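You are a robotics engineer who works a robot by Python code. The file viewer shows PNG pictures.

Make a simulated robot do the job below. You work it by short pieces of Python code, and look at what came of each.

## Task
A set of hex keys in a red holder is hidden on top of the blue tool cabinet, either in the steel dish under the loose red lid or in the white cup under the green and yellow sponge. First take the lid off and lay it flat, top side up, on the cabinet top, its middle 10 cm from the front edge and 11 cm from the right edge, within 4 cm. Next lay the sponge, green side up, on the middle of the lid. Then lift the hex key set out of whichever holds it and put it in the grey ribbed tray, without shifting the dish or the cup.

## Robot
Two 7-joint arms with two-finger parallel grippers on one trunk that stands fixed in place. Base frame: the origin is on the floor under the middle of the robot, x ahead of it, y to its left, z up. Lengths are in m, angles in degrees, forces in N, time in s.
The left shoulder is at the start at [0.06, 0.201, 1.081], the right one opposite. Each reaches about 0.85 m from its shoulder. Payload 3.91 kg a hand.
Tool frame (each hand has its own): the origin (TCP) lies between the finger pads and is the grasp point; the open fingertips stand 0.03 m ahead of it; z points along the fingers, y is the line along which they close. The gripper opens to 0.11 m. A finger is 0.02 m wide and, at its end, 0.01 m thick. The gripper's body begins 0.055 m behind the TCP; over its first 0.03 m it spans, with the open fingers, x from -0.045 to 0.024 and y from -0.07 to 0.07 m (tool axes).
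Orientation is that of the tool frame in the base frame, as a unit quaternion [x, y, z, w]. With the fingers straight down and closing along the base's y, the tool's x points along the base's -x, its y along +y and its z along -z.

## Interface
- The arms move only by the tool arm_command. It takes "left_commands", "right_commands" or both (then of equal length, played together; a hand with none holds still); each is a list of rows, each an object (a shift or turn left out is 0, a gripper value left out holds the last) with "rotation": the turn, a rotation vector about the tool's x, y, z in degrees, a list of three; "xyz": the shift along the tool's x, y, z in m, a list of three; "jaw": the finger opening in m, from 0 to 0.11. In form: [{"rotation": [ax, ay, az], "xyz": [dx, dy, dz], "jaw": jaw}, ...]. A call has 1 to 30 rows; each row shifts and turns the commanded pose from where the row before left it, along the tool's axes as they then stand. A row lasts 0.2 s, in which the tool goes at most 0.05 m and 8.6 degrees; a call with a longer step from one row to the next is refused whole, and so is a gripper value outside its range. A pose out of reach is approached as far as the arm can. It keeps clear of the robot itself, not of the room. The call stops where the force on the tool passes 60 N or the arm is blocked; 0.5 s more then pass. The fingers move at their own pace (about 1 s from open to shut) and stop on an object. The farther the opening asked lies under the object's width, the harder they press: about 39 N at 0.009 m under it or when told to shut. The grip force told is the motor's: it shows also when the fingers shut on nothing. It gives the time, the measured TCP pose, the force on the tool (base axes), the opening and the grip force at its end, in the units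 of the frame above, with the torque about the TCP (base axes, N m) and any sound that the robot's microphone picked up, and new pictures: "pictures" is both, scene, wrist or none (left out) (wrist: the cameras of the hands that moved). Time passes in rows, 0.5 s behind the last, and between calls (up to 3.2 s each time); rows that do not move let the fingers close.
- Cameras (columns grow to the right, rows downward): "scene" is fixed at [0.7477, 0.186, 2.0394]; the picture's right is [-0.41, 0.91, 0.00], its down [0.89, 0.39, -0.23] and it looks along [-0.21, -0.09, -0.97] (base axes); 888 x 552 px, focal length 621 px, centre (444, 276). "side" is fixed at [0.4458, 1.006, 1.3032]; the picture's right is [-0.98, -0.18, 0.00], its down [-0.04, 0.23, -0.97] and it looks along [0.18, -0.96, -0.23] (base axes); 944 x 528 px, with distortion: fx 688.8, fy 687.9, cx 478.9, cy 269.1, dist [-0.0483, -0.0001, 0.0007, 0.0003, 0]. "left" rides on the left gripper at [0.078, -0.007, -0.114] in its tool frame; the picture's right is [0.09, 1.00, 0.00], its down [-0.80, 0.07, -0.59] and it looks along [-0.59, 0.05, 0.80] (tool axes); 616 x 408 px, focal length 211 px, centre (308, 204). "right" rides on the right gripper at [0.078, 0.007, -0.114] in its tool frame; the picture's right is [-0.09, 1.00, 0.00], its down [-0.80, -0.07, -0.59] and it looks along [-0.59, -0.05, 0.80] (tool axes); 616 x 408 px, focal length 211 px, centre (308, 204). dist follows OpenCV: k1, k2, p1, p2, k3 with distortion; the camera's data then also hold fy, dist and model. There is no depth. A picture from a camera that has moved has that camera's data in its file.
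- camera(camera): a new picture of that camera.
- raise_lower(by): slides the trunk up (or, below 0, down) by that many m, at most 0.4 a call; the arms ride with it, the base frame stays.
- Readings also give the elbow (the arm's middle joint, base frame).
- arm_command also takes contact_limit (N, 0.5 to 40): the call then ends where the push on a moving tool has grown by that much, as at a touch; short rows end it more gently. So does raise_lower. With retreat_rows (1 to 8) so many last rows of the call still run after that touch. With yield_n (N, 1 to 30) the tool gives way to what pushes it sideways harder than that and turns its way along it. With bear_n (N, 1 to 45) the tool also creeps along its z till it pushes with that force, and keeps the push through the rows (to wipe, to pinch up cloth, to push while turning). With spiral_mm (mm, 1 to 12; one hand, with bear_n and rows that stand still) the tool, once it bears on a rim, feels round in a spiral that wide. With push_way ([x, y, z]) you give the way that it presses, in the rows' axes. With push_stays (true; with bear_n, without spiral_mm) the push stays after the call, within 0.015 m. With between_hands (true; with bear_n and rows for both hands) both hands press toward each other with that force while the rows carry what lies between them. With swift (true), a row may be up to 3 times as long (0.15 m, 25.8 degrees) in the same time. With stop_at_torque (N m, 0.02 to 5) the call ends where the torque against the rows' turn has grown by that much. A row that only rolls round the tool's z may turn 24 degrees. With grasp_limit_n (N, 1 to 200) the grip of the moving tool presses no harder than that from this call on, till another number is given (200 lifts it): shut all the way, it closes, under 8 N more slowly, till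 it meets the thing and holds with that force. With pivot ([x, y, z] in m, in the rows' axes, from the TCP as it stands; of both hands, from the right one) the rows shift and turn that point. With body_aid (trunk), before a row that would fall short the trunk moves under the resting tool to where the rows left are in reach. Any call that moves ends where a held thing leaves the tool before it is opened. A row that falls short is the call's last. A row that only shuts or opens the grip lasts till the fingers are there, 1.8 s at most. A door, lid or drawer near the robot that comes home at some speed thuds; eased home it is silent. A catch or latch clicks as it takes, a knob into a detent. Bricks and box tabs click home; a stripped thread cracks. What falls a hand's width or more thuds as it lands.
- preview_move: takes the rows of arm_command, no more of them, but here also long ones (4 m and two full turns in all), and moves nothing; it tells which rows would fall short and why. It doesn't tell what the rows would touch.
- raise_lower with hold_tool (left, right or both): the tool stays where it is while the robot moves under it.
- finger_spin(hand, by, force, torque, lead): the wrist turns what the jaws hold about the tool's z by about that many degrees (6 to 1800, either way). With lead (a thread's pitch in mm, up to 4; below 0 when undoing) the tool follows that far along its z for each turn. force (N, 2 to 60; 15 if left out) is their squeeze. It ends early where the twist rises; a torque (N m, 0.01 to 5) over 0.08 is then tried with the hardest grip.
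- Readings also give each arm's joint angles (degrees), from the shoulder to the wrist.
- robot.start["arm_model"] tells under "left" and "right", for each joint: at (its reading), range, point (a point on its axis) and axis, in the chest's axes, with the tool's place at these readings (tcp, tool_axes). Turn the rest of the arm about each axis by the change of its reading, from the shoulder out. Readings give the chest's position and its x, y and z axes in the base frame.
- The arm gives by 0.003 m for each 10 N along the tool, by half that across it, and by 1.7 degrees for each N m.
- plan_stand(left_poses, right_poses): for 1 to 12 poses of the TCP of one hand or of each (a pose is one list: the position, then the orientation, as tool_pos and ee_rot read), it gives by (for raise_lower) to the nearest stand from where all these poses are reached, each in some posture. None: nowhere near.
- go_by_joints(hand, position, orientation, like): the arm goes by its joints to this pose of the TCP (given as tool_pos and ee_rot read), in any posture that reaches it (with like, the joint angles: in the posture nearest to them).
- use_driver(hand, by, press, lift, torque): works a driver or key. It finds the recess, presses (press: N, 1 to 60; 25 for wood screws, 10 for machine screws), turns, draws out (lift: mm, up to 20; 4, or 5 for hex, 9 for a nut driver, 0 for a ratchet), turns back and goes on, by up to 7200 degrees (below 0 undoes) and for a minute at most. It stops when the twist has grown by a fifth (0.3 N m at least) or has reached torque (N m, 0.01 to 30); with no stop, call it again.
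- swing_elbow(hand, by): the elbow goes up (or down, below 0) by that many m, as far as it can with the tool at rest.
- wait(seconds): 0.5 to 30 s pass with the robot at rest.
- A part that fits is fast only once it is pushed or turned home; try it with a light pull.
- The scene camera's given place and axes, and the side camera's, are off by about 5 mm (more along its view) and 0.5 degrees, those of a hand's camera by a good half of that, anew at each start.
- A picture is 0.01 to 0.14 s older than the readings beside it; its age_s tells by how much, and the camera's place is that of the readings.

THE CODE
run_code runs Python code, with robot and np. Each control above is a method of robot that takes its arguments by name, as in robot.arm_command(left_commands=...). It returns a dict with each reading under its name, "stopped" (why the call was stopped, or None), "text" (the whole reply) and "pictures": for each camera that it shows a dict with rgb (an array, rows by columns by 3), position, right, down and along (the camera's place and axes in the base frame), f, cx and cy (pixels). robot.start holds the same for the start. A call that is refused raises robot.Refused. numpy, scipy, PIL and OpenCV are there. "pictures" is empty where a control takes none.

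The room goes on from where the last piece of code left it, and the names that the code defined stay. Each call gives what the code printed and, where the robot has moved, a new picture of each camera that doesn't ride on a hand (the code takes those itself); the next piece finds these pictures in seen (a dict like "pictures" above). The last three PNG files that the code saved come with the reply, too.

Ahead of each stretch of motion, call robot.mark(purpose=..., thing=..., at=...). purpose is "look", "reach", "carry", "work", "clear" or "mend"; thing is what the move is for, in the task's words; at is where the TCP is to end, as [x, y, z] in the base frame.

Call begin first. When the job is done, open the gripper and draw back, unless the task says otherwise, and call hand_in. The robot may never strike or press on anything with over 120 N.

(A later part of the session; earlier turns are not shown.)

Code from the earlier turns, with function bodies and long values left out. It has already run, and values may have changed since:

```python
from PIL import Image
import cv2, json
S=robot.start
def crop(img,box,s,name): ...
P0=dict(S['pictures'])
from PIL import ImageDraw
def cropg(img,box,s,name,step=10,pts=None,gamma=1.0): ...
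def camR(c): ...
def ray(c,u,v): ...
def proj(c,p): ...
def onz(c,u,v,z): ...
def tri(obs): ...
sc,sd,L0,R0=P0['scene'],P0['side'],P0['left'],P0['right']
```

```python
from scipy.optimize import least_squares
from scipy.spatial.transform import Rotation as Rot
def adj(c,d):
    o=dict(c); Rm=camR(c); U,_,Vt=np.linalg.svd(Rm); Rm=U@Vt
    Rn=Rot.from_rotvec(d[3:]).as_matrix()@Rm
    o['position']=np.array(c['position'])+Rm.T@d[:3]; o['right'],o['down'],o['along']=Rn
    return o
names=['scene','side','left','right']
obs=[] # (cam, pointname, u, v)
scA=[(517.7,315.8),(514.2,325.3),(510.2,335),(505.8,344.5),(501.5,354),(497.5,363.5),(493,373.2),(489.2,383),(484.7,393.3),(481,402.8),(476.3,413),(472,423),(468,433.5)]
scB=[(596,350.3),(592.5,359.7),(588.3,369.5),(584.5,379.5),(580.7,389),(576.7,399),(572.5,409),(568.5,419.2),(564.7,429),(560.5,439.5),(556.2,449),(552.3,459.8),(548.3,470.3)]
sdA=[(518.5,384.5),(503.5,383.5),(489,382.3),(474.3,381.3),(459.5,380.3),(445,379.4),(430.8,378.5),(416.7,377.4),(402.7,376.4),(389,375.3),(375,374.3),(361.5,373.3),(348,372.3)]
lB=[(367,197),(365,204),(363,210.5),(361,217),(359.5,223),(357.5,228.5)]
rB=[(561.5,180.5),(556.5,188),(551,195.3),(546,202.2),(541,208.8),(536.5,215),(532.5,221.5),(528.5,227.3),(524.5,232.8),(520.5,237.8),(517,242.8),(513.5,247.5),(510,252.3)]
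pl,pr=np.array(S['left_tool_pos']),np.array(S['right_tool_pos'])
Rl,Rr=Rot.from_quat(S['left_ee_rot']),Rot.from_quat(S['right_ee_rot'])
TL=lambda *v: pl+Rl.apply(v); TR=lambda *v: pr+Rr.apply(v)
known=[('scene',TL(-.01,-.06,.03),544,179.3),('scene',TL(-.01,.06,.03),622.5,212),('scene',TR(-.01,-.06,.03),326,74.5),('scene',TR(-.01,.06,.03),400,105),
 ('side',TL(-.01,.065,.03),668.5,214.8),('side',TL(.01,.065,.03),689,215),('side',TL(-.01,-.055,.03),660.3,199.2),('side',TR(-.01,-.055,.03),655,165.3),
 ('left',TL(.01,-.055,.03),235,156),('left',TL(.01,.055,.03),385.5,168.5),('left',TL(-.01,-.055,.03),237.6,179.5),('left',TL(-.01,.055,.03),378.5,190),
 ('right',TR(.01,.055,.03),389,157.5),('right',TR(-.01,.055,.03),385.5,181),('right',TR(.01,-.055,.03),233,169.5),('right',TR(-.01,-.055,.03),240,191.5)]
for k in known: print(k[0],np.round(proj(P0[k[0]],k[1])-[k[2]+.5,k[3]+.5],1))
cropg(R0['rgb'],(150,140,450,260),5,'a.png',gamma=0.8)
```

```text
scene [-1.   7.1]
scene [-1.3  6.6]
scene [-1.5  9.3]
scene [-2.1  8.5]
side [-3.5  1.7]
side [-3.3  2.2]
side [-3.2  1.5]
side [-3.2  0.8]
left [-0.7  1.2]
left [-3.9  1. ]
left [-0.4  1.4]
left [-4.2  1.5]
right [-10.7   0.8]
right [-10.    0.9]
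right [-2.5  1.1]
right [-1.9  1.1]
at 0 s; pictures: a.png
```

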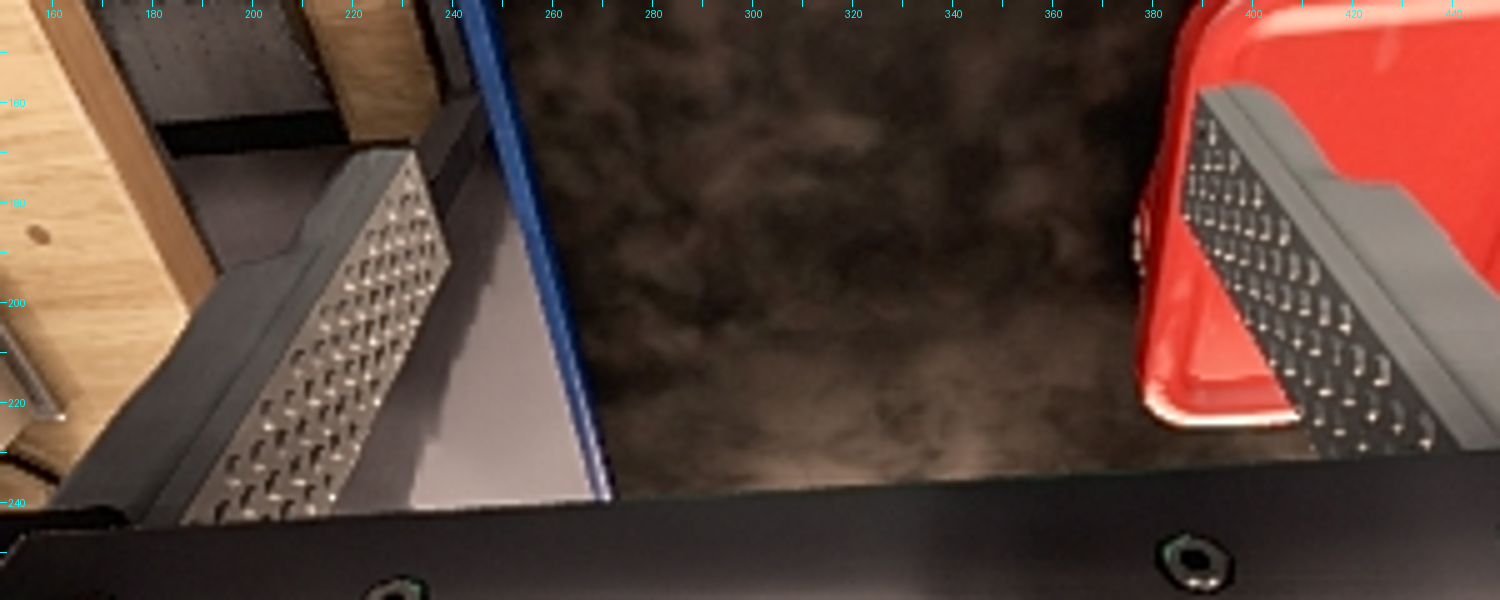

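```python
free={'FR':[('scene',313.3,139),('side',634.5,293.5),('right',239.5,129.3)],
      'FL':[('scene',655.3,285),('side',658,490.7),('left',421.3,126.5)],
      'blob':[('scene',437,250),('side',562,314.5)],
      'streak':[('scene',457.5,220),('left',201.5,145),('right',426.5,151.5),('side',607,319)],
      'spot':[('scene',456.5,293.3),('left',240.7,205.7)]}
def rib(x,k,end):
    x0,y0,z0,yaw,pit,ln=x
    c,s=np.cos(yaw),np.sin(yaw); a=k*pit; b=ln*end
    return np.array([x0+c*a-s*b,y0+s*a+c*b,z0])
fn=list(free)
def unpack(x):
    cams={n:adj(P0[n],x[6*i:6*i+6]) for i,n in enumerate(names)}
    return cams,x[24:30],{n:x[30+3*i:33+3*i] for i,n in enumerate(fn)}
def res(x):
    cams,rb,F=unpack(x); r=[]
    for i,n in enumerate(names):
        k=1 if i<2 else 0.6
        r+=list(x[6*i:6*i+6]/(k*np.array([.004,.004,.010,.007,.007,.007])))
    for n,p,u,v in known: r+=list((proj(cams[n],p)-[u+.5,v+.5])/0.8)
    for n,lst,e in [('scene',scA,0),('scene',scB,1),('side',sdA,0),('left',lB,1),('right',rB,1)]:
        for k,(u,v) in enumerate(lst): r+=list((proj(cams[n],rib(rb,k,e))-[u+.5,v+.5])/1.0)
    for f in fn:
        w=1.0 if f in('FR','FL','spot') else 2.5
        for n,u,v in free[f]: r+=list((proj(cams[n],F[f])-[u+.5,v+.5])/w)
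    r.append((F['FR'][2]-F['FL'][2])/0.001)
    return np.array(r)
x0=np.r_[np.zeros(24),[0.55,0.25,0.97,0,0.018,0.15],np.concatenate([tri([(P0[n],u,v) for n,u,v in free[f]])[0] for f in fn])]
sol=least_squares(res,x0,x_scale=0.01)
cams,rb,F=unpack(sol.x)
print(sol.cost, len(sol.fun))
for i,n in enumerate(names): print(n,sol.x[6*i:6*i+3],np.degrees(sol.x[6*i+3:6*i+6]))
print(rb,F)
print(np.round(sol.fun[24:],1))
DEL={n:sol.x[6*i:6*i+6] for i,n in enumerate(names)}
```

```text
13.932288765607904 201
scene [-0.0013  0.0019 -0.001 ] [ 0.6103 -0.022   0.372 ]
side [0.     0.0021 0.0033] [-0.0344  0.1923  0.0388]
left [-0.0012  0.      0.0034] [ 0.1794  0.1821 -0.0366]
right [-0.0044  0.0001  0.0081] [-0.1746  0.0215  0.3103]
[0.5416 0.2353 0.9749 0.0015 0.018  0.1445] {'FR': array([ 0.3899, -0.2396,  0.9683]), 'FL': array([0.3903, 0.4362, 0.9683]), 'blob': array([0.5018, 0.0635, 1.0136]), 'streak': array([0.4389, 0.0743, 1.0131]), 'spot': array([0.5563, 0.125 , 1.0127])}
[ 0.3 -0.3 -0.4 -0.2  0.2  0.2 -0.6 -0.  -0.1 -0.1  0.3  0.4 -0.  -0.1
 -0.2 -0.4  0.1 -0.6  0.2 -0.7  0.6  0.4 -0.7  0.7 -0.2 -0.9 -0.6  1.
 -0.2 -0.6  0.6  1.   0.2  0.  -0.3 -0.  -0.4 -0.3 -0.  -0.2  0.2 -0.1
  0.   0.1  0.4  0.1 -0.   0.1  0.3 -0.3 -0.3  0.2  0.1  0.   0.1  0.1
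 -0.2 -0.2 -0.2 -0.2 -0.5  0.  -0.1 -0.1 -0.2 -0.3 -0.3  0.1 -0.2 -0.
  0.1 -0.   0.1 -0.2 -0.1  0.2  0.1 -0.1  0.4  0.6  0.2  0.2  0.1  0.1
 -0.1  0.2  0.   0.1 -0.2  0.3 -0.1  0.2  0.2  0.2  0.3  0.   0.2 -0.1
  0.2 -0.1  0.1 -0.1 -0.1 -0.   0.1 -0.1 -0.1 -0.1 -0.2 -0.1  0.1  0.6
 -0.   0.4 -0.   0.4  0.   0.2 -0.3  0.1 -0.1  0.3  0.3 -0.  -0.2  0.1
  0.1  0.   0.1  0.   0.4 -0.   0.3  0.1 -0.  -0.4 -0.2 -0.4 -0.1 -0.4
  0.  -0.1 -0.1 -0.1 -0.1  0.1 -0.   0.   0.2  0.  -0.2 -0.  -0.2 -0.
  0.4  0.4 -0.3 -0.2 -0.2 -0.8 -0.   0.2  0.1 -0.   0.   0.4 -0.4  0.
  0.2  0.   0.1  0.2  0.3  0.2 -0.4 -0.1  0. ]
at 0 s; pictures: none, as the robot has not moved
```

```python
def fix(name,pic): return adj(pic,DEL[name])
sc,sd,L0,R0=[cams[n] for n in names]
def Z(c,u,v,z): return onz(c,u+.5,v+.5,z)
def Y(c,u,v,y):
    o,d=ray(c,u+.5,v+.5); return o+d*(y-o[1])/d[1]
# rectified top views at the given height
def ortho(c,z,xr,yr,name,mm=0.25,gamma=0.7,extra=None):
    xs=np.arange(xr[1],xr[0],-mm/1000); ys=np.arange(yr[1],yr[0],-mm/1000)
    X,Yy=np.meshgrid(xs,ys,indexing='ij'); uv=proj(c,np.c_[X.ravel(),Yy.ravel(),np.full(X.size,z)])-.5
    im=cv2.remap(c['rgb'],uv[:,0].reshape(X.shape).astype(np.float32),uv[:,1].reshape(X.shape).astype(np.float32),cv2.INTER_CUBIC)
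    im=Image.fromarray((255*(im/255.)**gamma).astype(np.uint8)); d=ImageDraw.Draw(im)
    for x in np.arange(np.ceil(xr[0]*100),xr[1]*100):
        r=(xr[1]-x/100)/(mm/1000); d.line([(0,r),(8,r)],fill=(0,255,255)); d.text((10,r-5),'%.2f'%(x/100),fill=(0,255,255))
    for y in np.arange(np.ceil(yr[0]*100),yr[1]*100):
        cc=(yr[1]-y/100)/(mm/1000); d.line([(cc,0),(cc,8)],fill=(0,255,255)); d.text((cc-12,10),'%.2f'%(y/100),fill=(0,255,255))
    if extra is not None:
        for p in extra:
            r=(xr[1]-p[0])/(mm/1000); cc=(yr[1]-p[1])/(mm/1000); d.ellipse([cc-2,r-2,cc+2,r+2],fill=(0,255,255))
    if name: im.save(name)
    return im
ortho(sc,1.012,(0.38,0.62),(-0.02,0.18),'a.png')
ortho(L0,1.012,(0.38,0.62),(-0.02,0.18),'b.png')
cropg(sd['rgb'],(370,235,480,355),9,'c.png',gamma=0.7)
```

```text
at 0 s; pictures: a.png, b.png, c.png
```

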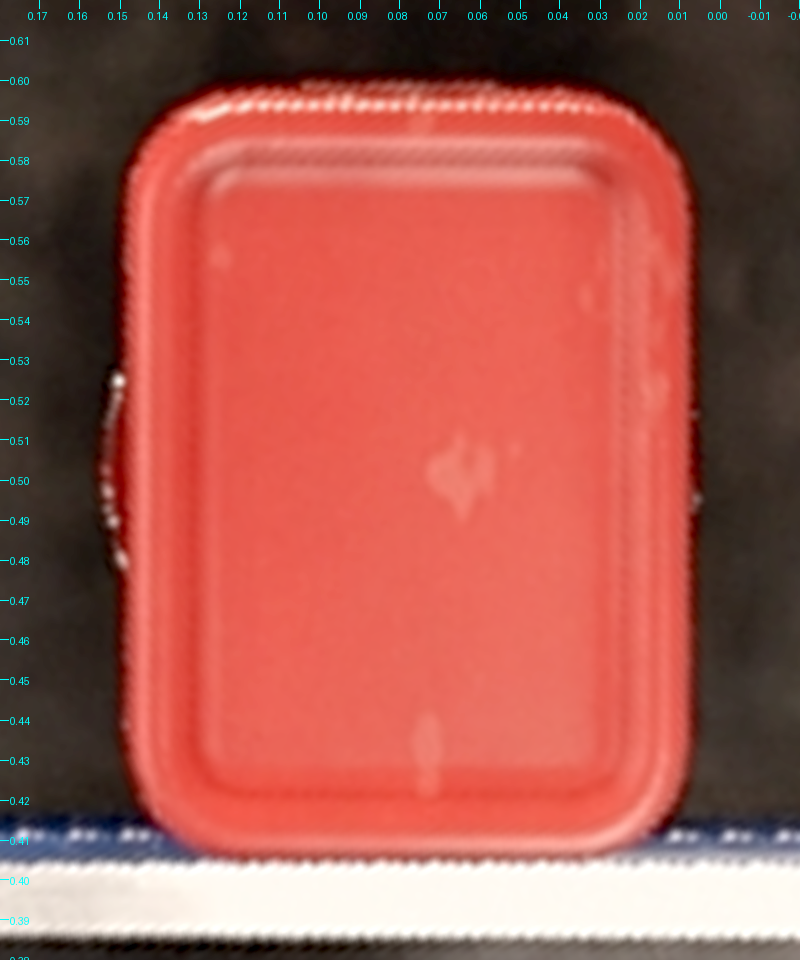

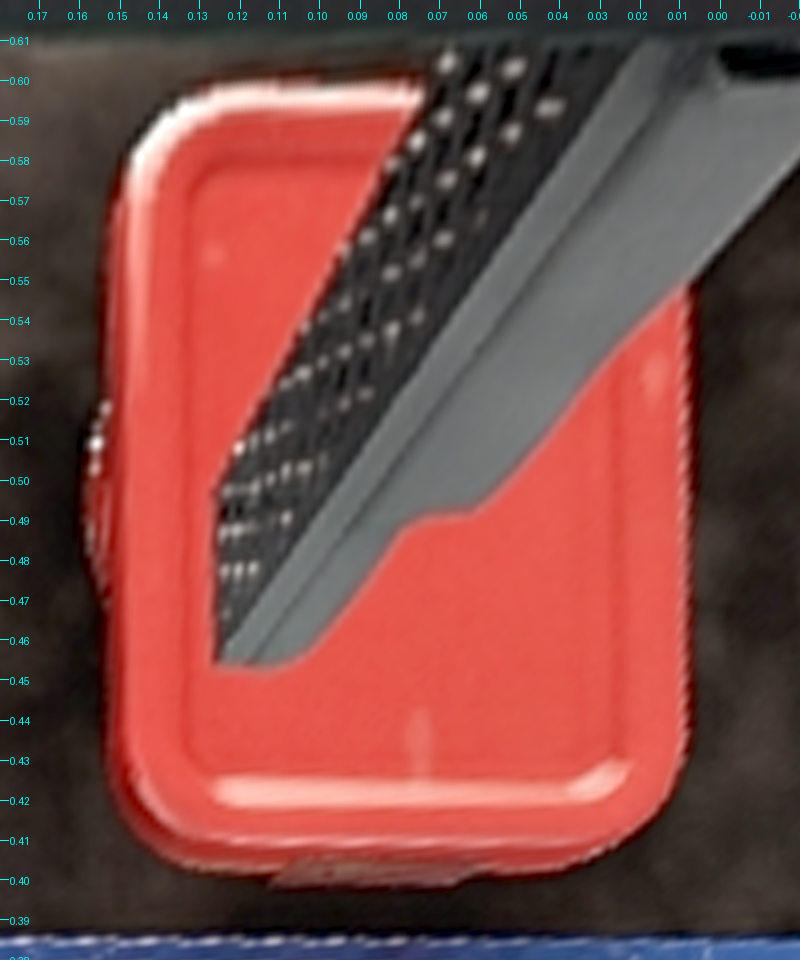

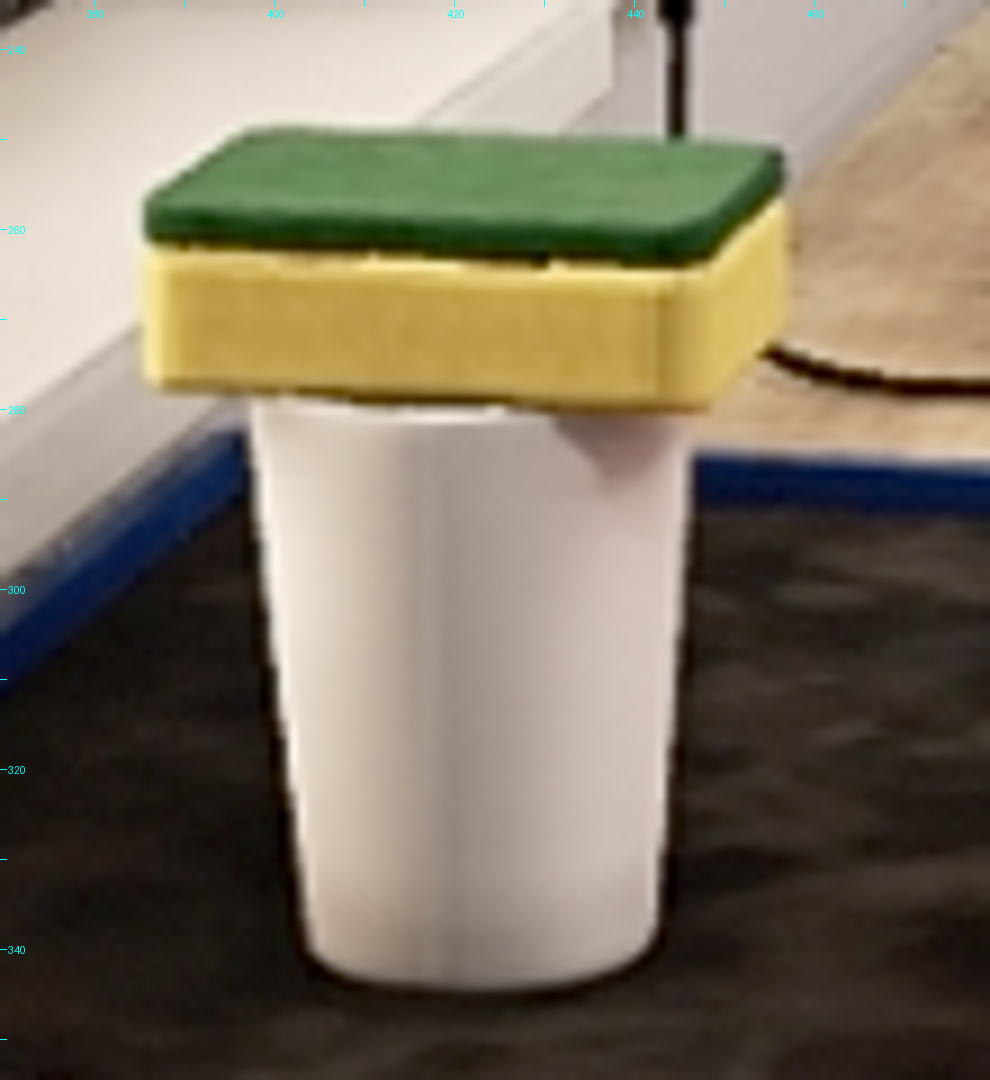

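```python
print('lid near side top/bottom',Y(sd,560,329.5,0.146),Y(sd,560,342.5,0.149),Y(sd,610,333,0.146),Y(sd,610,345.5,0.149),Y(sd,505,326.5,0.146),Y(sd,505,339.3,0.149))
print('lid far top',Y(sd,560,300.5,0.012),'recess far foot',Y(sd,560,307.5,0.027))
print('dish rim',Y(sd,562,344,0.155),'dish foot', [Y(sd,578,362,y) for y in (0.13,0.14,0.15)])
print('tray foot/top', Y(sd,510,459,0.405),Y(sd,510,432.5,0.405))
print('cup foot',[Y(sd,423,344.5,y) for y in (0.04,0.05,0.06)])
print('rim inner foot far', Y(sd,560,294.3,-0.232), Y(sd,560,289,-0.232))
print('sponge corners',tri([(sc,402.5,335),(sd,447.5,259.5)]),tri([(sc,376,392),(sd,386,257)]),tri([(sc,364.5,318),(sd,457.5,251.5)]),tri([(sc,338,374.5),(sd,398,249)]))
ortho(sc,1.085,(0.62,0.78),(-0.05,0.11),'a.png',mm=0.2)
ortho(sc,0.968,(0.36,0.86),(-0.28,0.48),'b.png',mm=0.6)
cropg(sd['rgb'],(480,320,650,380),8,'c.png',gamma=0.4)
```

```text
lid near side top/bottom [0.4994 0.146  1.0182] [0.4987 0.149  1.0014] [0.4353 0.146  1.0173] [0.4345 0.149  1.0014] [0.5716 0.146  1.018 ] [0.571  0.149  1.0012]
lid far top [0.5089 0.012  1.0193] recess far foot [0.5077 0.027  1.0129]
dish rim [0.4957 0.155  1.0016] dish foot [array([0.4752, 0.13  , 0.9689]), array([0.4749, 0.14  , 0.9727]), array([0.4745, 0.15  , 0.9765])]
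tray foot/top [0.5276 0.405  0.9692] [0.5279 0.405  0.9972]
cup foot [array([0.7132, 0.04  , 0.9466]), array([0.7104, 0.05  , 0.9503]), array([0.7077, 0.06  , 0.9539])]
rim inner foot far [ 0.5246 -0.232   0.962 ] [ 0.5249 -0.232   0.9722]
sponge corners (array([0.6644, 0.0792, 1.0909]), [array([-0. ,  0.3]), array([ 0.3, -0. ])]) (array([0.757 , 0.0788, 1.0906]), [array([ 0.1, -0.9]), array([-0.9,  0.1])]) (array([0.6644, 0.0142, 1.0891]), [array([-0. ,  0.2]), array([ 0.2, -0. ])]) (array([0.7579, 0.0152, 1.0896]), [array([ 0. , -0.4]), array([-0.4,  0. ])])
at 0 s; pictures: a.png, b.png, c.png
```

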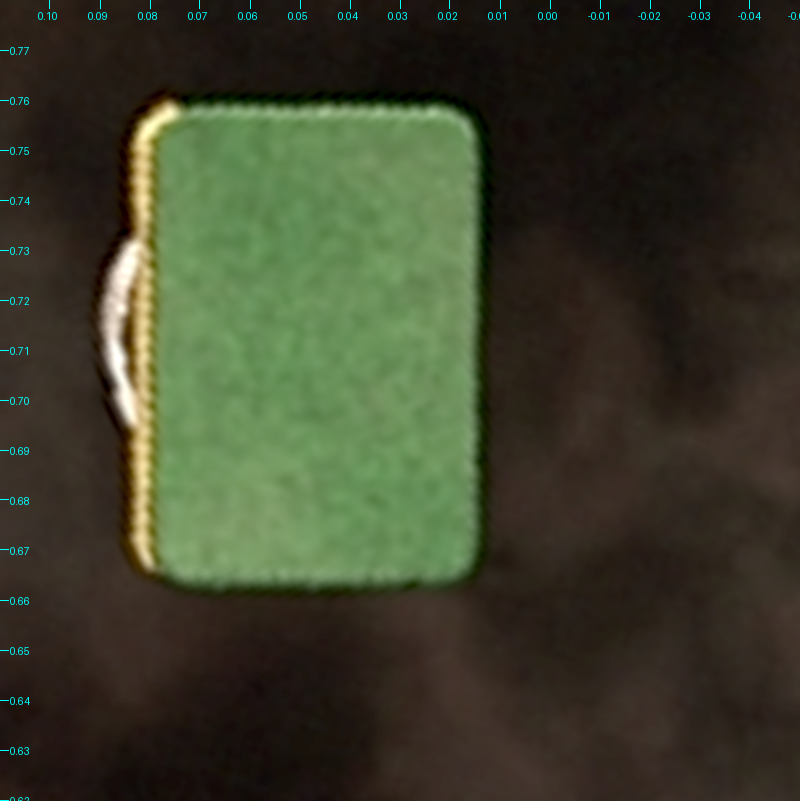

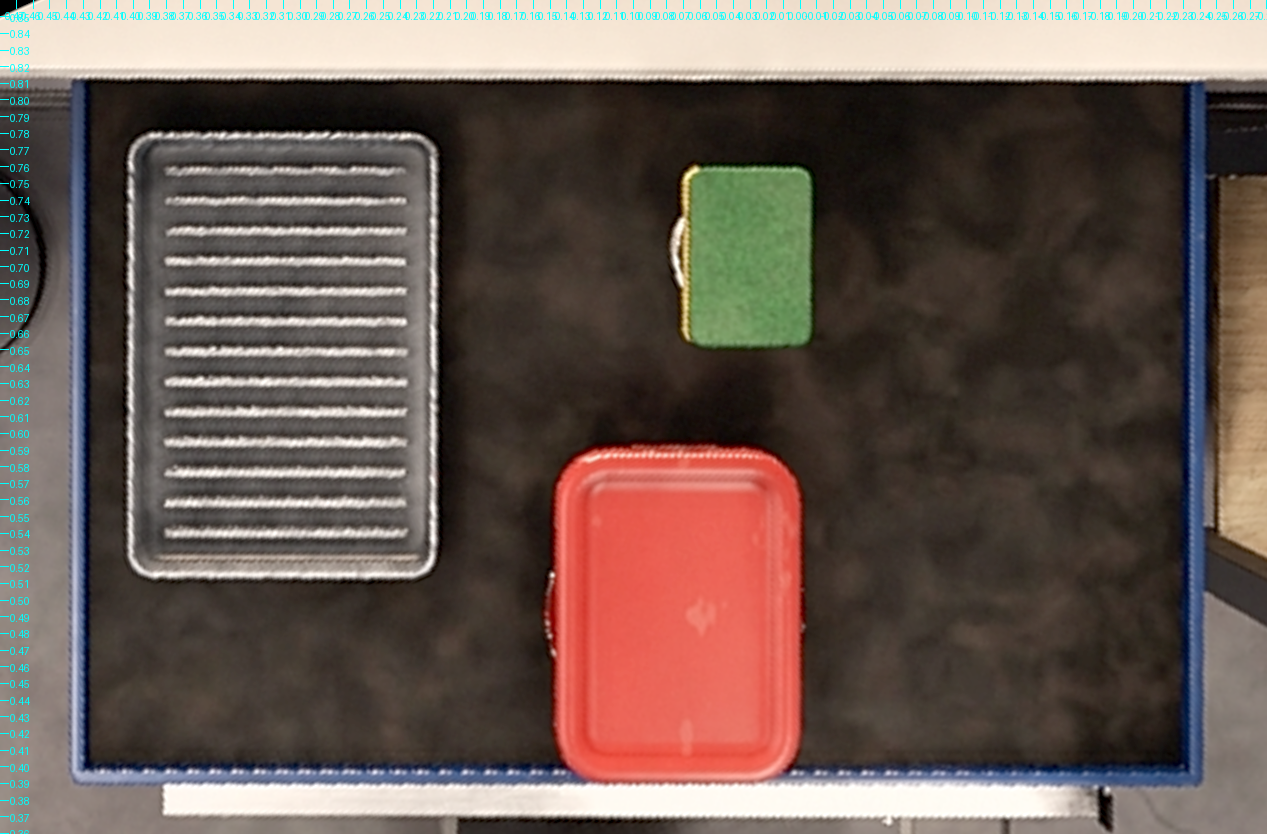

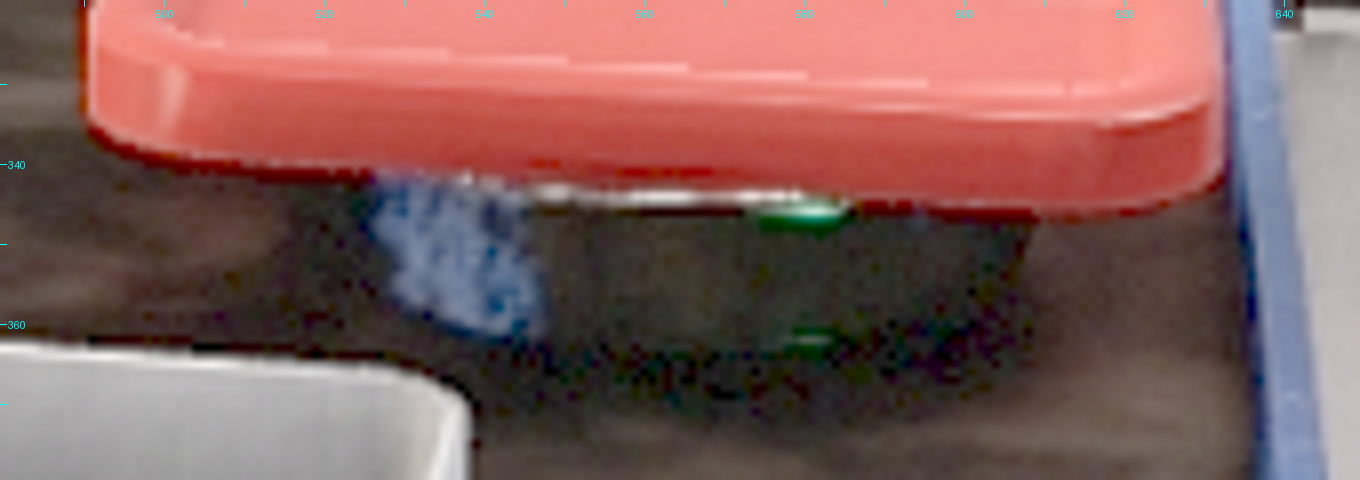

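```python
from scipy.spatial.transform import Slerp
from scipy.interpolate import CubicSpline
ST={k:v for k,v in S.items() if k!='pictures'}
def upd(r):
    for k,v in r.items():
        if k!='pictures': ST[k]=v
    return r
def pose(h): return np.array(ST[h+'_tool_pos']),Rot.from_quat(ST[h+'_ee_rot'])
def frame(x,z):
    z=np.array(z,float);z/=np.linalg.norm(z);x=np.array(x,float);x-=z*(x@z);x/=np.linalg.norm(x)
    return Rot.from_matrix(np.c_[x,np.cross(z,x),z])
def ease(n,a=0.25,b=0.3):
    t=(np.arange(n)+.5)/n
    v=np.minimum(1,np.minimum(np.sin(np.minimum(t/a,1)*np.pi/2),np.sin(np.minimum((1-t)/b,1)*np.pi/2)))
    s=np.cumsum(v); return s/s[-1]
def rounded(pts,rad):
    pts=[np.array(p,float) for p in pts]; out=[pts[0]]
    for i in range(1,len(pts)-1):
        a,b,c=pts[i-1],pts[i],pts[i+1]; r=rad[i-1] if np.ndim(rad) else rad
        la,lc=np.linalg.norm(a-b),np.linalg.norm(c-b)
        ra=min(r,la*(1 if i==1 else .5)); rc=min(r,lc*(1 if i==len(pts)-2 else .5))
        p0=b+(a-b)/la*ra; p2=b+(c-b)/lc*rc
        for t in np.linspace(0,1,20): out.append((1-t)**2*p0+2*t*(1-t)*b+t*t*p2)
    out.append(pts[-1]); out=np.array(out)
    d=np.r_[0,np.cumsum(np.linalg.norm(np.diff(out,axis=0),axis=1))]
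    return lambda s: np.array([np.interp(s*d[-1],d,out[:,k]) for k in range(3)])
def path(p0,R0_,via,R1,n,rad=0.05,rspan=(0,1),a=0.25,b=0.3):
    f=rounded([p0]+list(via),rad); s=ease(n,a,b)
    sl=Slerp([0,1],Rot.concatenate([R0_,R1]))
    i0,i1=int(round(rspan[0]*n)),int(round(rspan[1]*n))
    u=np.r_[np.zeros(i0),ease(i1-i0,0.2,0.2),np.ones(n-i1)]
    return [(f(si),sl(min(1,ui))) for si,ui in zip(s,u)]
def rows(p0,R0_,poses,jaw=None):
    out=[];p,R=p0,R0_
    for i,(q,Q) in enumerate(poses):
        row={'xyz':[float(v) for v in R.inv().apply(q-p)],'rotation':[float(v) for v in np.degrees((R.inv()*Q).as_rotvec())]}
        j=jaw.get(i) if isinstance(jaw,dict) else (jaw if i==0 else None)
        if j is not None: row['jaw']=float(j)
        out.append(row);p,R=q,Q
    return out
def chk(rw): return round(max(np.linalg.norm(r['xyz']) for r in rw),4),round(max(np.linalg.norm(r['rotation']) for r in rw),2),len(rw)
def show(r):
    print(r['text'])
LIDC=np.array([0.5025,0.078]); 
RLg=frame([0,1,0],[0,0,-1]); RRg=frame([0,-1,0],[0,0,-1])
gL=np.array([0.5025,0.149+0.01+0.011,1.033]); gR=np.array([0.5025,0.007-0.01-0.011,1.033])
pL,RL=pose('left');pR,RR=pose('right')
n=16
wl=rows(pL,RL,path(pL,RL,[gL+[0,0.005,0.10],gL],RLg,n,rad=0.07,rspan=(0,0.85)),jaw=0.085)
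wr=rows(pR,RR,path(pR,RR,[gR+[0,-0.005,0.10],gR],RRg,n,rad=0.07,rspan=(0,0.85)),jaw=0.085)
print(chk(wl),chk(wr))
def sh(R,d): return {'xyz':[float(v) for v in R.inv().apply(d)]}
more=[[0,0,0.03],[0,-0.104,0],[0,-0.104,0],[0,0,-0.071]]
r=robot.preview_move(left_commands=wl+[sh(RLg,[0,-0.011,0])]+[sh(RLg,d) for d in more],right_commands=wr+[sh(RRg,[0,0.011,0])]+[sh(RRg,d) for d in more])
print(r)
```

```text
(np.float64(0.0204), np.float64(7.48), 16) (np.float64(0.0225), np.float64(7.48), 16)
{'stopped': None, 'text': 'every row is in reach', 'every row is in reach': '', 'pictures': {}}
at 0 s; pictures: scene, side
```

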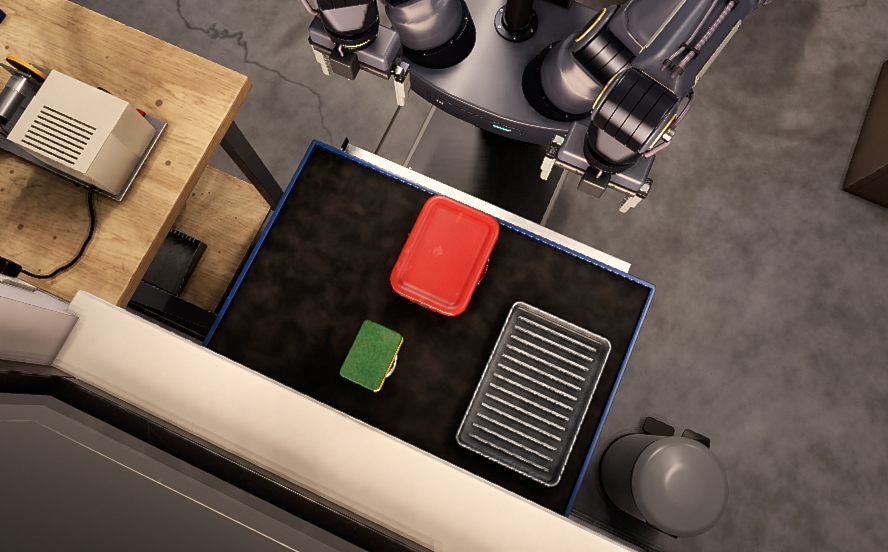

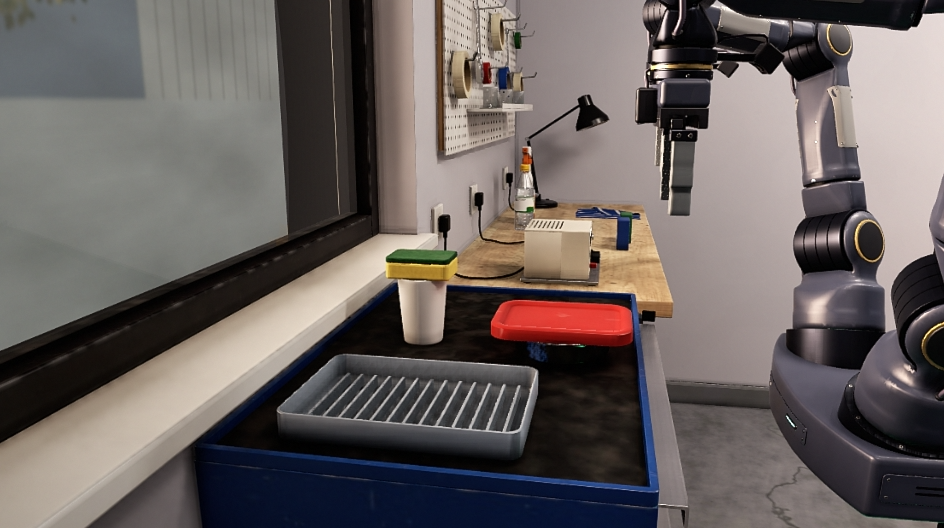

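```python
n=17
wl=rows(pL,RL,path(pL,RL,[gL+[0,0.005,0.10],gL],RLg,n,rad=0.07,rspan=(0,0.77)),jaw=0.085)
wr=rows(pR,RR,path(pR,RR,[gR+[0,-0.005,0.10],gR],RRg,n,rad=0.07,rspan=(0,0.77)),jaw=0.085)
print(chk(wl),chk(wr))
robot.mark(purpose='reach',thing='red lid',at=[float(v) for v in gR])
r=upd(robot.arm_command(left_commands=wl,right_commands=wr,pictures='both'));show(r)
P1={k:fix(k,v) for k,v in r['pictures'].items()}
cropg(P1['left']['rgb'],(100,60,520,300),3,'a.png',step=20,gamma=0.8)
cropg(P1['right']['rgb'],(100,60,520,300),3,'b.png',step=20,gamma=0.8)
cropg(P1['side']['rgb'],(470,260,670,390),7,'c.png',gamma=0.7)
```

```text
(np.float64(0.0192), np.float64(8.05), 17) (np.float64(0.0212), np.float64(8.05), 17)
clock: 4.5
left_tool_pos: [0.5006, 0.1687, 1.0353]
left_ee_rot: [0.707, 0.708, 0.001, -0.001]
left_ft_force: [0.8, 0.8, 0.3]
left_ft_torque: [-0.03, 0.02, -0.03]
left_gripper_width: 0.0851
left_grasp_force: 0.2
left_joint angles: [-3.4, 31.1, 11.2, 88.3, -27.5, 68.3, -64.6]
left_elbow: [0.2319, 0.2925, 1.3554]
right_tool_pos: [0.5015, -0.0137, 1.0342]
right_ee_rot: [-0.707, 0.707, 0.0, 0.0]
right_ft_force: [0.7, -0.1, -1.0]
right_ft_torque: [0.03, -0.01, -0.01]
right_gripper_width: 0.0849
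right_grasp_force: 0.0
right_joint angles: [-21.0, 43.1, 10.9, 78.8, -26.3, 71.1, -48.8]
right_elbow: [0.2754, -0.2091, 1.3409]
left joints allow a turn about the tool's z of: [120.0, -300.0]
right joints allow a turn about the tool's z of: [270.0, -140.0]
trunk travel left (down, up): [-0.525, 0.065]
chest position: [0.002, 0.0008, 1.0801]
chest axes: [[1.0, 0.0, -0.0022], [0.0, 1.0, -0.0004], [0.0022, 0.0004, 1.0]]
Traceback (most recent call last):
  File "code10", line 11, in <module>
    cropg(P1['side']['rgb'],(470,260,670,390),7,'c.png',gamma=0.7)
          ~~^^^^^^^^
KeyError: 'side'
at 4 s; pictures: scene, side, a.png, b.png
```

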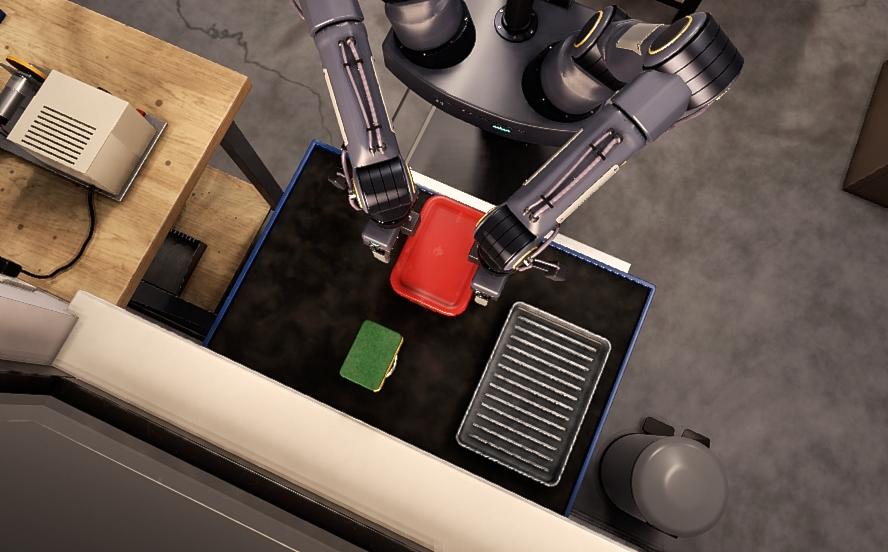

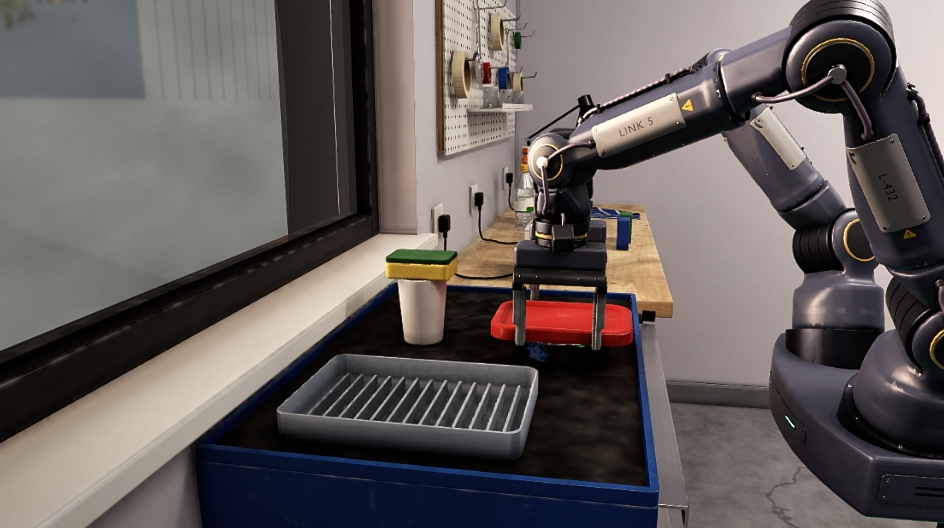

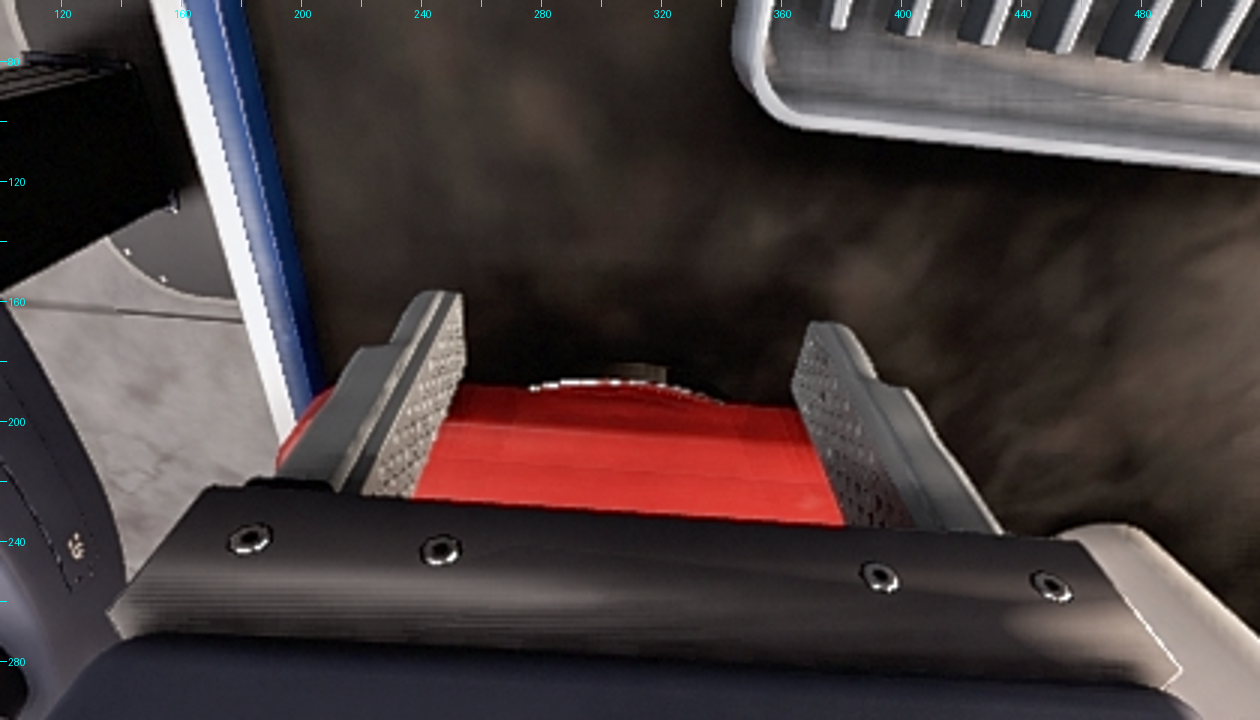

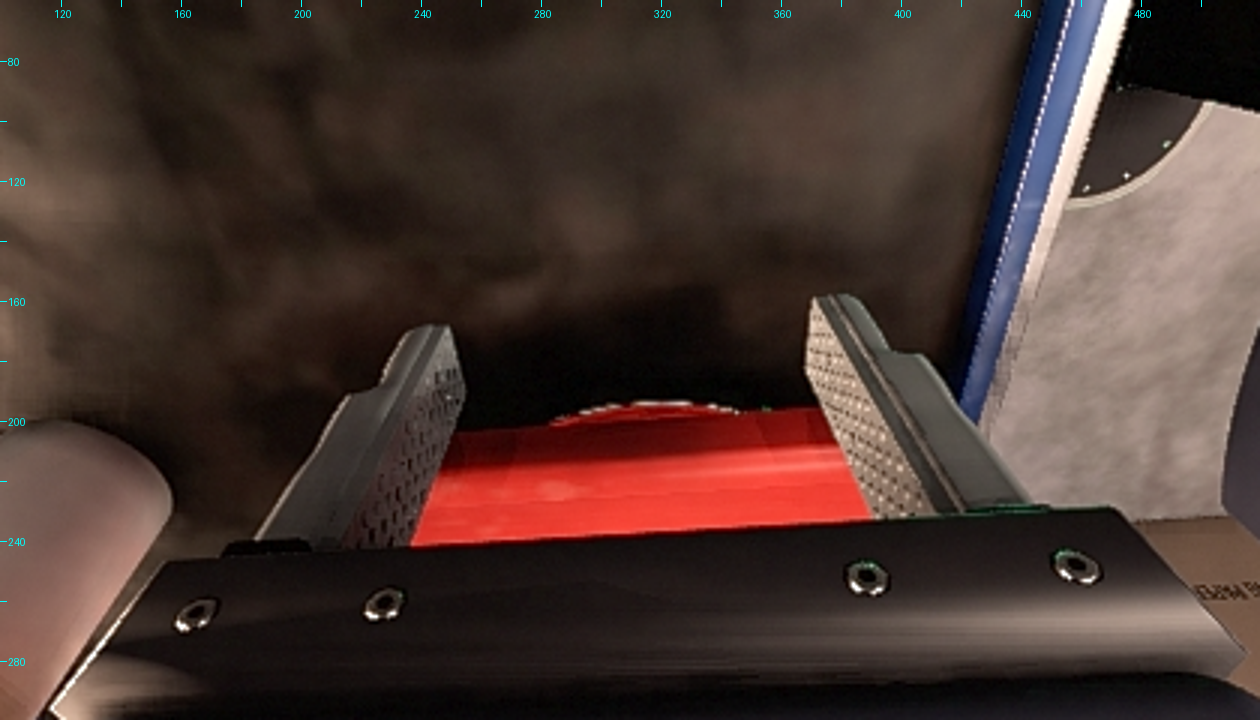

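```python
def grab(*ns): return {n:fix(n,robot.camera(camera=n)['pictures'][n]) for n in ns}
P1['side']=fix('side',seen['side'])
pL,RL=pose('left');pR,RR=pose('right')
tips=[pL+RL.apply([a,b,0.03]) for a in(-.01,.01) for b in (-.0425,.0425,-.0525,.0525)]
cropg(P1['side']['rgb'],(480,280,650,380),8,'c.png',gamma=0.6,pts=proj(P1['side'],np.array(tips))-.5)
for z in (1.001,1.002):
    print(z,'left edge',Z(P1['left'],255,187.5,z),Z(P1['left'],360,195.5,z),'dish',Z(P1['left'],305,186,z))
    print(z,'right edge',Z(P1['right'],255,203.5,z),Z(P1['right'],368,195.5,z),'dish',Z(P1['right'],318,193,z))
print('rim inner foot', [Z(P1['right'],430,140,z) for z in (0.958,0.96,0.962)])
cropg(P1['right']['rgb'],(400,0,500,210),5,'a.png',gamma=0.6)
```

```text
1.001 left edge [0.4579 0.1502 1.001 ] [0.5442 0.1502 1.001 ] dish [0.498  0.1552 1.001 ]
1.001 right edge [0.5501 0.0124 1.001 ] [0.4582 0.0122 1.001 ] dish [0.4979 0.0064 1.001 ]
1.002 left edge [0.4582 0.1508 1.002 ] [0.5438 0.1508 1.002 ] dish [0.498  0.1559 1.002 ]
1.002 right edge [0.5497 0.0117 1.002 ] [0.4584 0.0115 1.002 ] dish [0.4979 0.0058 1.002 ]
rim inner foot [array([ 0.3965, -0.0124,  0.958 ]), array([ 0.3976, -0.0132,  0.96  ]), array([ 0.3987, -0.0141,  0.962 ])]
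at 4 s; pictures: c.png, a.png
```

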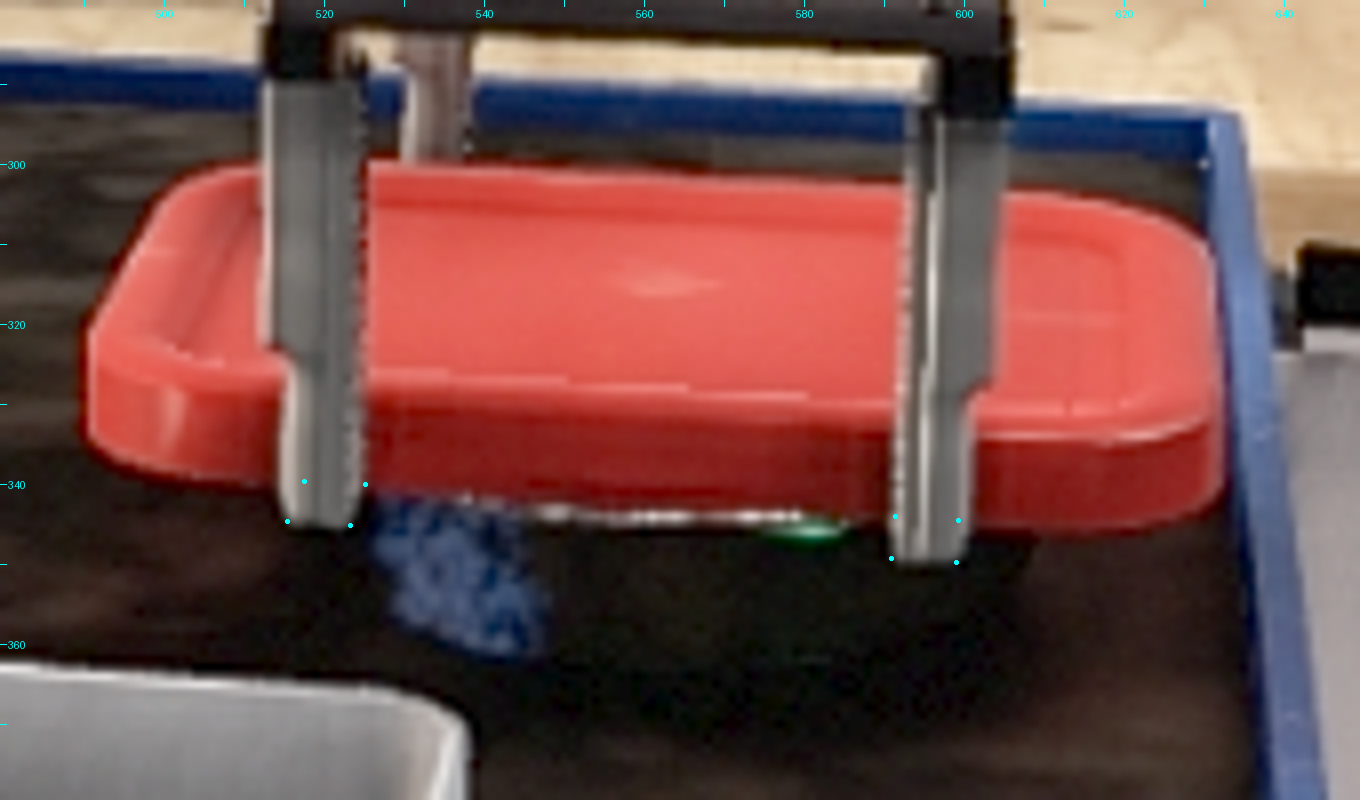

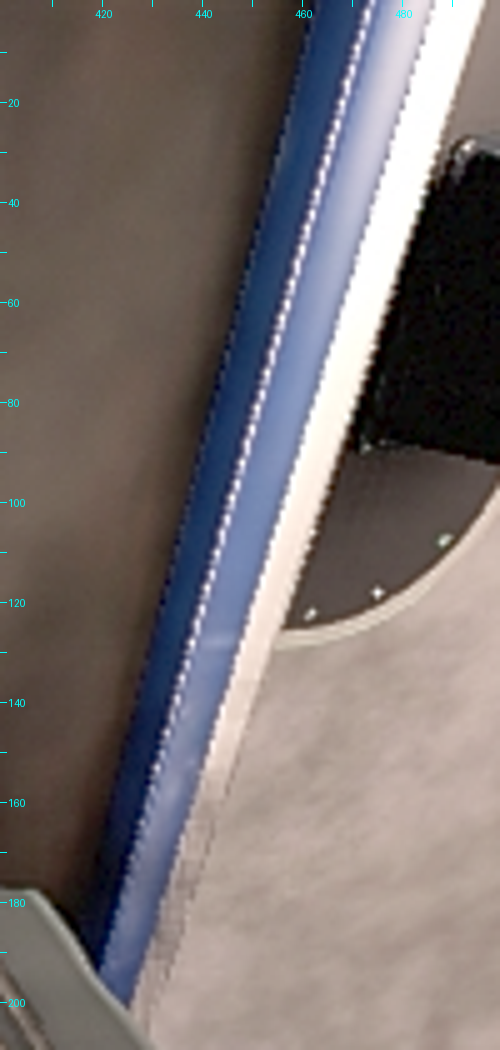

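```python
robot.mark(purpose='reach',thing='red lid',at=[0.502,0.0005,1.0335])
tL=np.array([0.502,0.1615,1.0338]); tR=np.array([0.502,-0.001,1.0335])
wl=rows(pL,RL,path(pL,RL,[tL],RLg,3)); wr=rows(pR,RR,path(pR,RR,[tR],RRg,3))
r=upd(robot.arm_command(left_commands=wl,right_commands=wr))
def brief(r):
    print('stopped',r['stopped'],'t',r.get('clock'))
    for h in('left','right'):
        if h+'_tool_pos' in r: print(h,r[h+'_tool_pos'],r[h+'_ee_rot'],'F',r[h+'_ft_force'],'T',r[h+'_ft_torque'],'w',r[h+'_gripper_width'],'g',r[h+'_grasp_force'])
brief(r)
def mid():
    pL,RL=pose('left');pR,RR=pose('right'); return [float(v) for v in RR.inv().apply((pL-pR)/2)]
z0={'xyz':[0,0,0]}
r=upd(robot.arm_command(left_commands=[z0]*4,right_commands=[z0]*4,bear_n=8,between_hands=True,pivot=mid(),pictures='wrist'));show(r)
P2={k:fix(k,v) for k,v in r['pictures'].items()}
cropg(P2['left']['rgb'],(180,120,440,260),5,'a.png',step=20,gamma=0.8)
cropg(P2['right']['rgb'],(180,120,440,260),5,'b.png',step=20,gamma=0.8)
```

```text
stopped None t 5.4
left [0.5015, 0.1616, 1.0332] [0.707, 0.708, 0.001, -0.001] F [1.3, 0.2, 0.5] T [0.02, 0.01, 0.02] w 0.0851 g 0.1
right [0.5017, -0.0005, 1.0328] [-0.707, 0.707, 0.001, 0.0] F [0.5, -0.6, 0.7] T [0.0, 0.01, 0.0] w 0.0849 g 0.0
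clock: 6.5
left_tool_pos: [0.5024, 0.16, 1.0334]
left_ee_rot: [0.706, 0.708, 0.003, -0.004]
left_ft_force: [-0.8, 8.9, 3.0]
left_mean force: [-0.35, 6.22, 1.81]
left_ft_torque: [0.09, 0.04, -0.11]
left_gripper_width: 0.085
left_grasp_force: 0.0
left_joint angles: [-4.6, 32.1, 11.2, 87.7, -28.0, 68.7, -63.4]
left_elbow: [0.2406, 0.2848, 1.3539]
right_tool_pos: [0.5023, 0.0014, 1.0334]
right_ee_rot: [-0.707, 0.707, -0.003, -0.003]
right_ft_force: [-0.3, -7.6, 0.5]
right_mean force: [0.43, -6.08, 2.13]
right_ft_torque: [-0.11, -0.01, 0.07]
right_gripper_width: 0.0849
right_grasp_force: 0.4
right_joint angles: [-22.6, 45.0, 10.9, 76.7, -26.5, 72.1, -47.7]
right_elbow: [0.2794, -0.198, 1.335]
left joints allow a turn about the tool's z of: [120.0, -300.0]
right joints allow a turn about the tool's z of: [270.0, -140.0]
trunk travel left (down, up): [-0.525, 0.065]
chest position: [0.0018, 0.0009, 1.0801]
chest axes: [[1.0, 0.0, -0.002], [0.0, 1.0, -0.0005], [0.002, 0.0005, 1.0]]
at 7 s; pictures: scene, side, a.png, b.png
```

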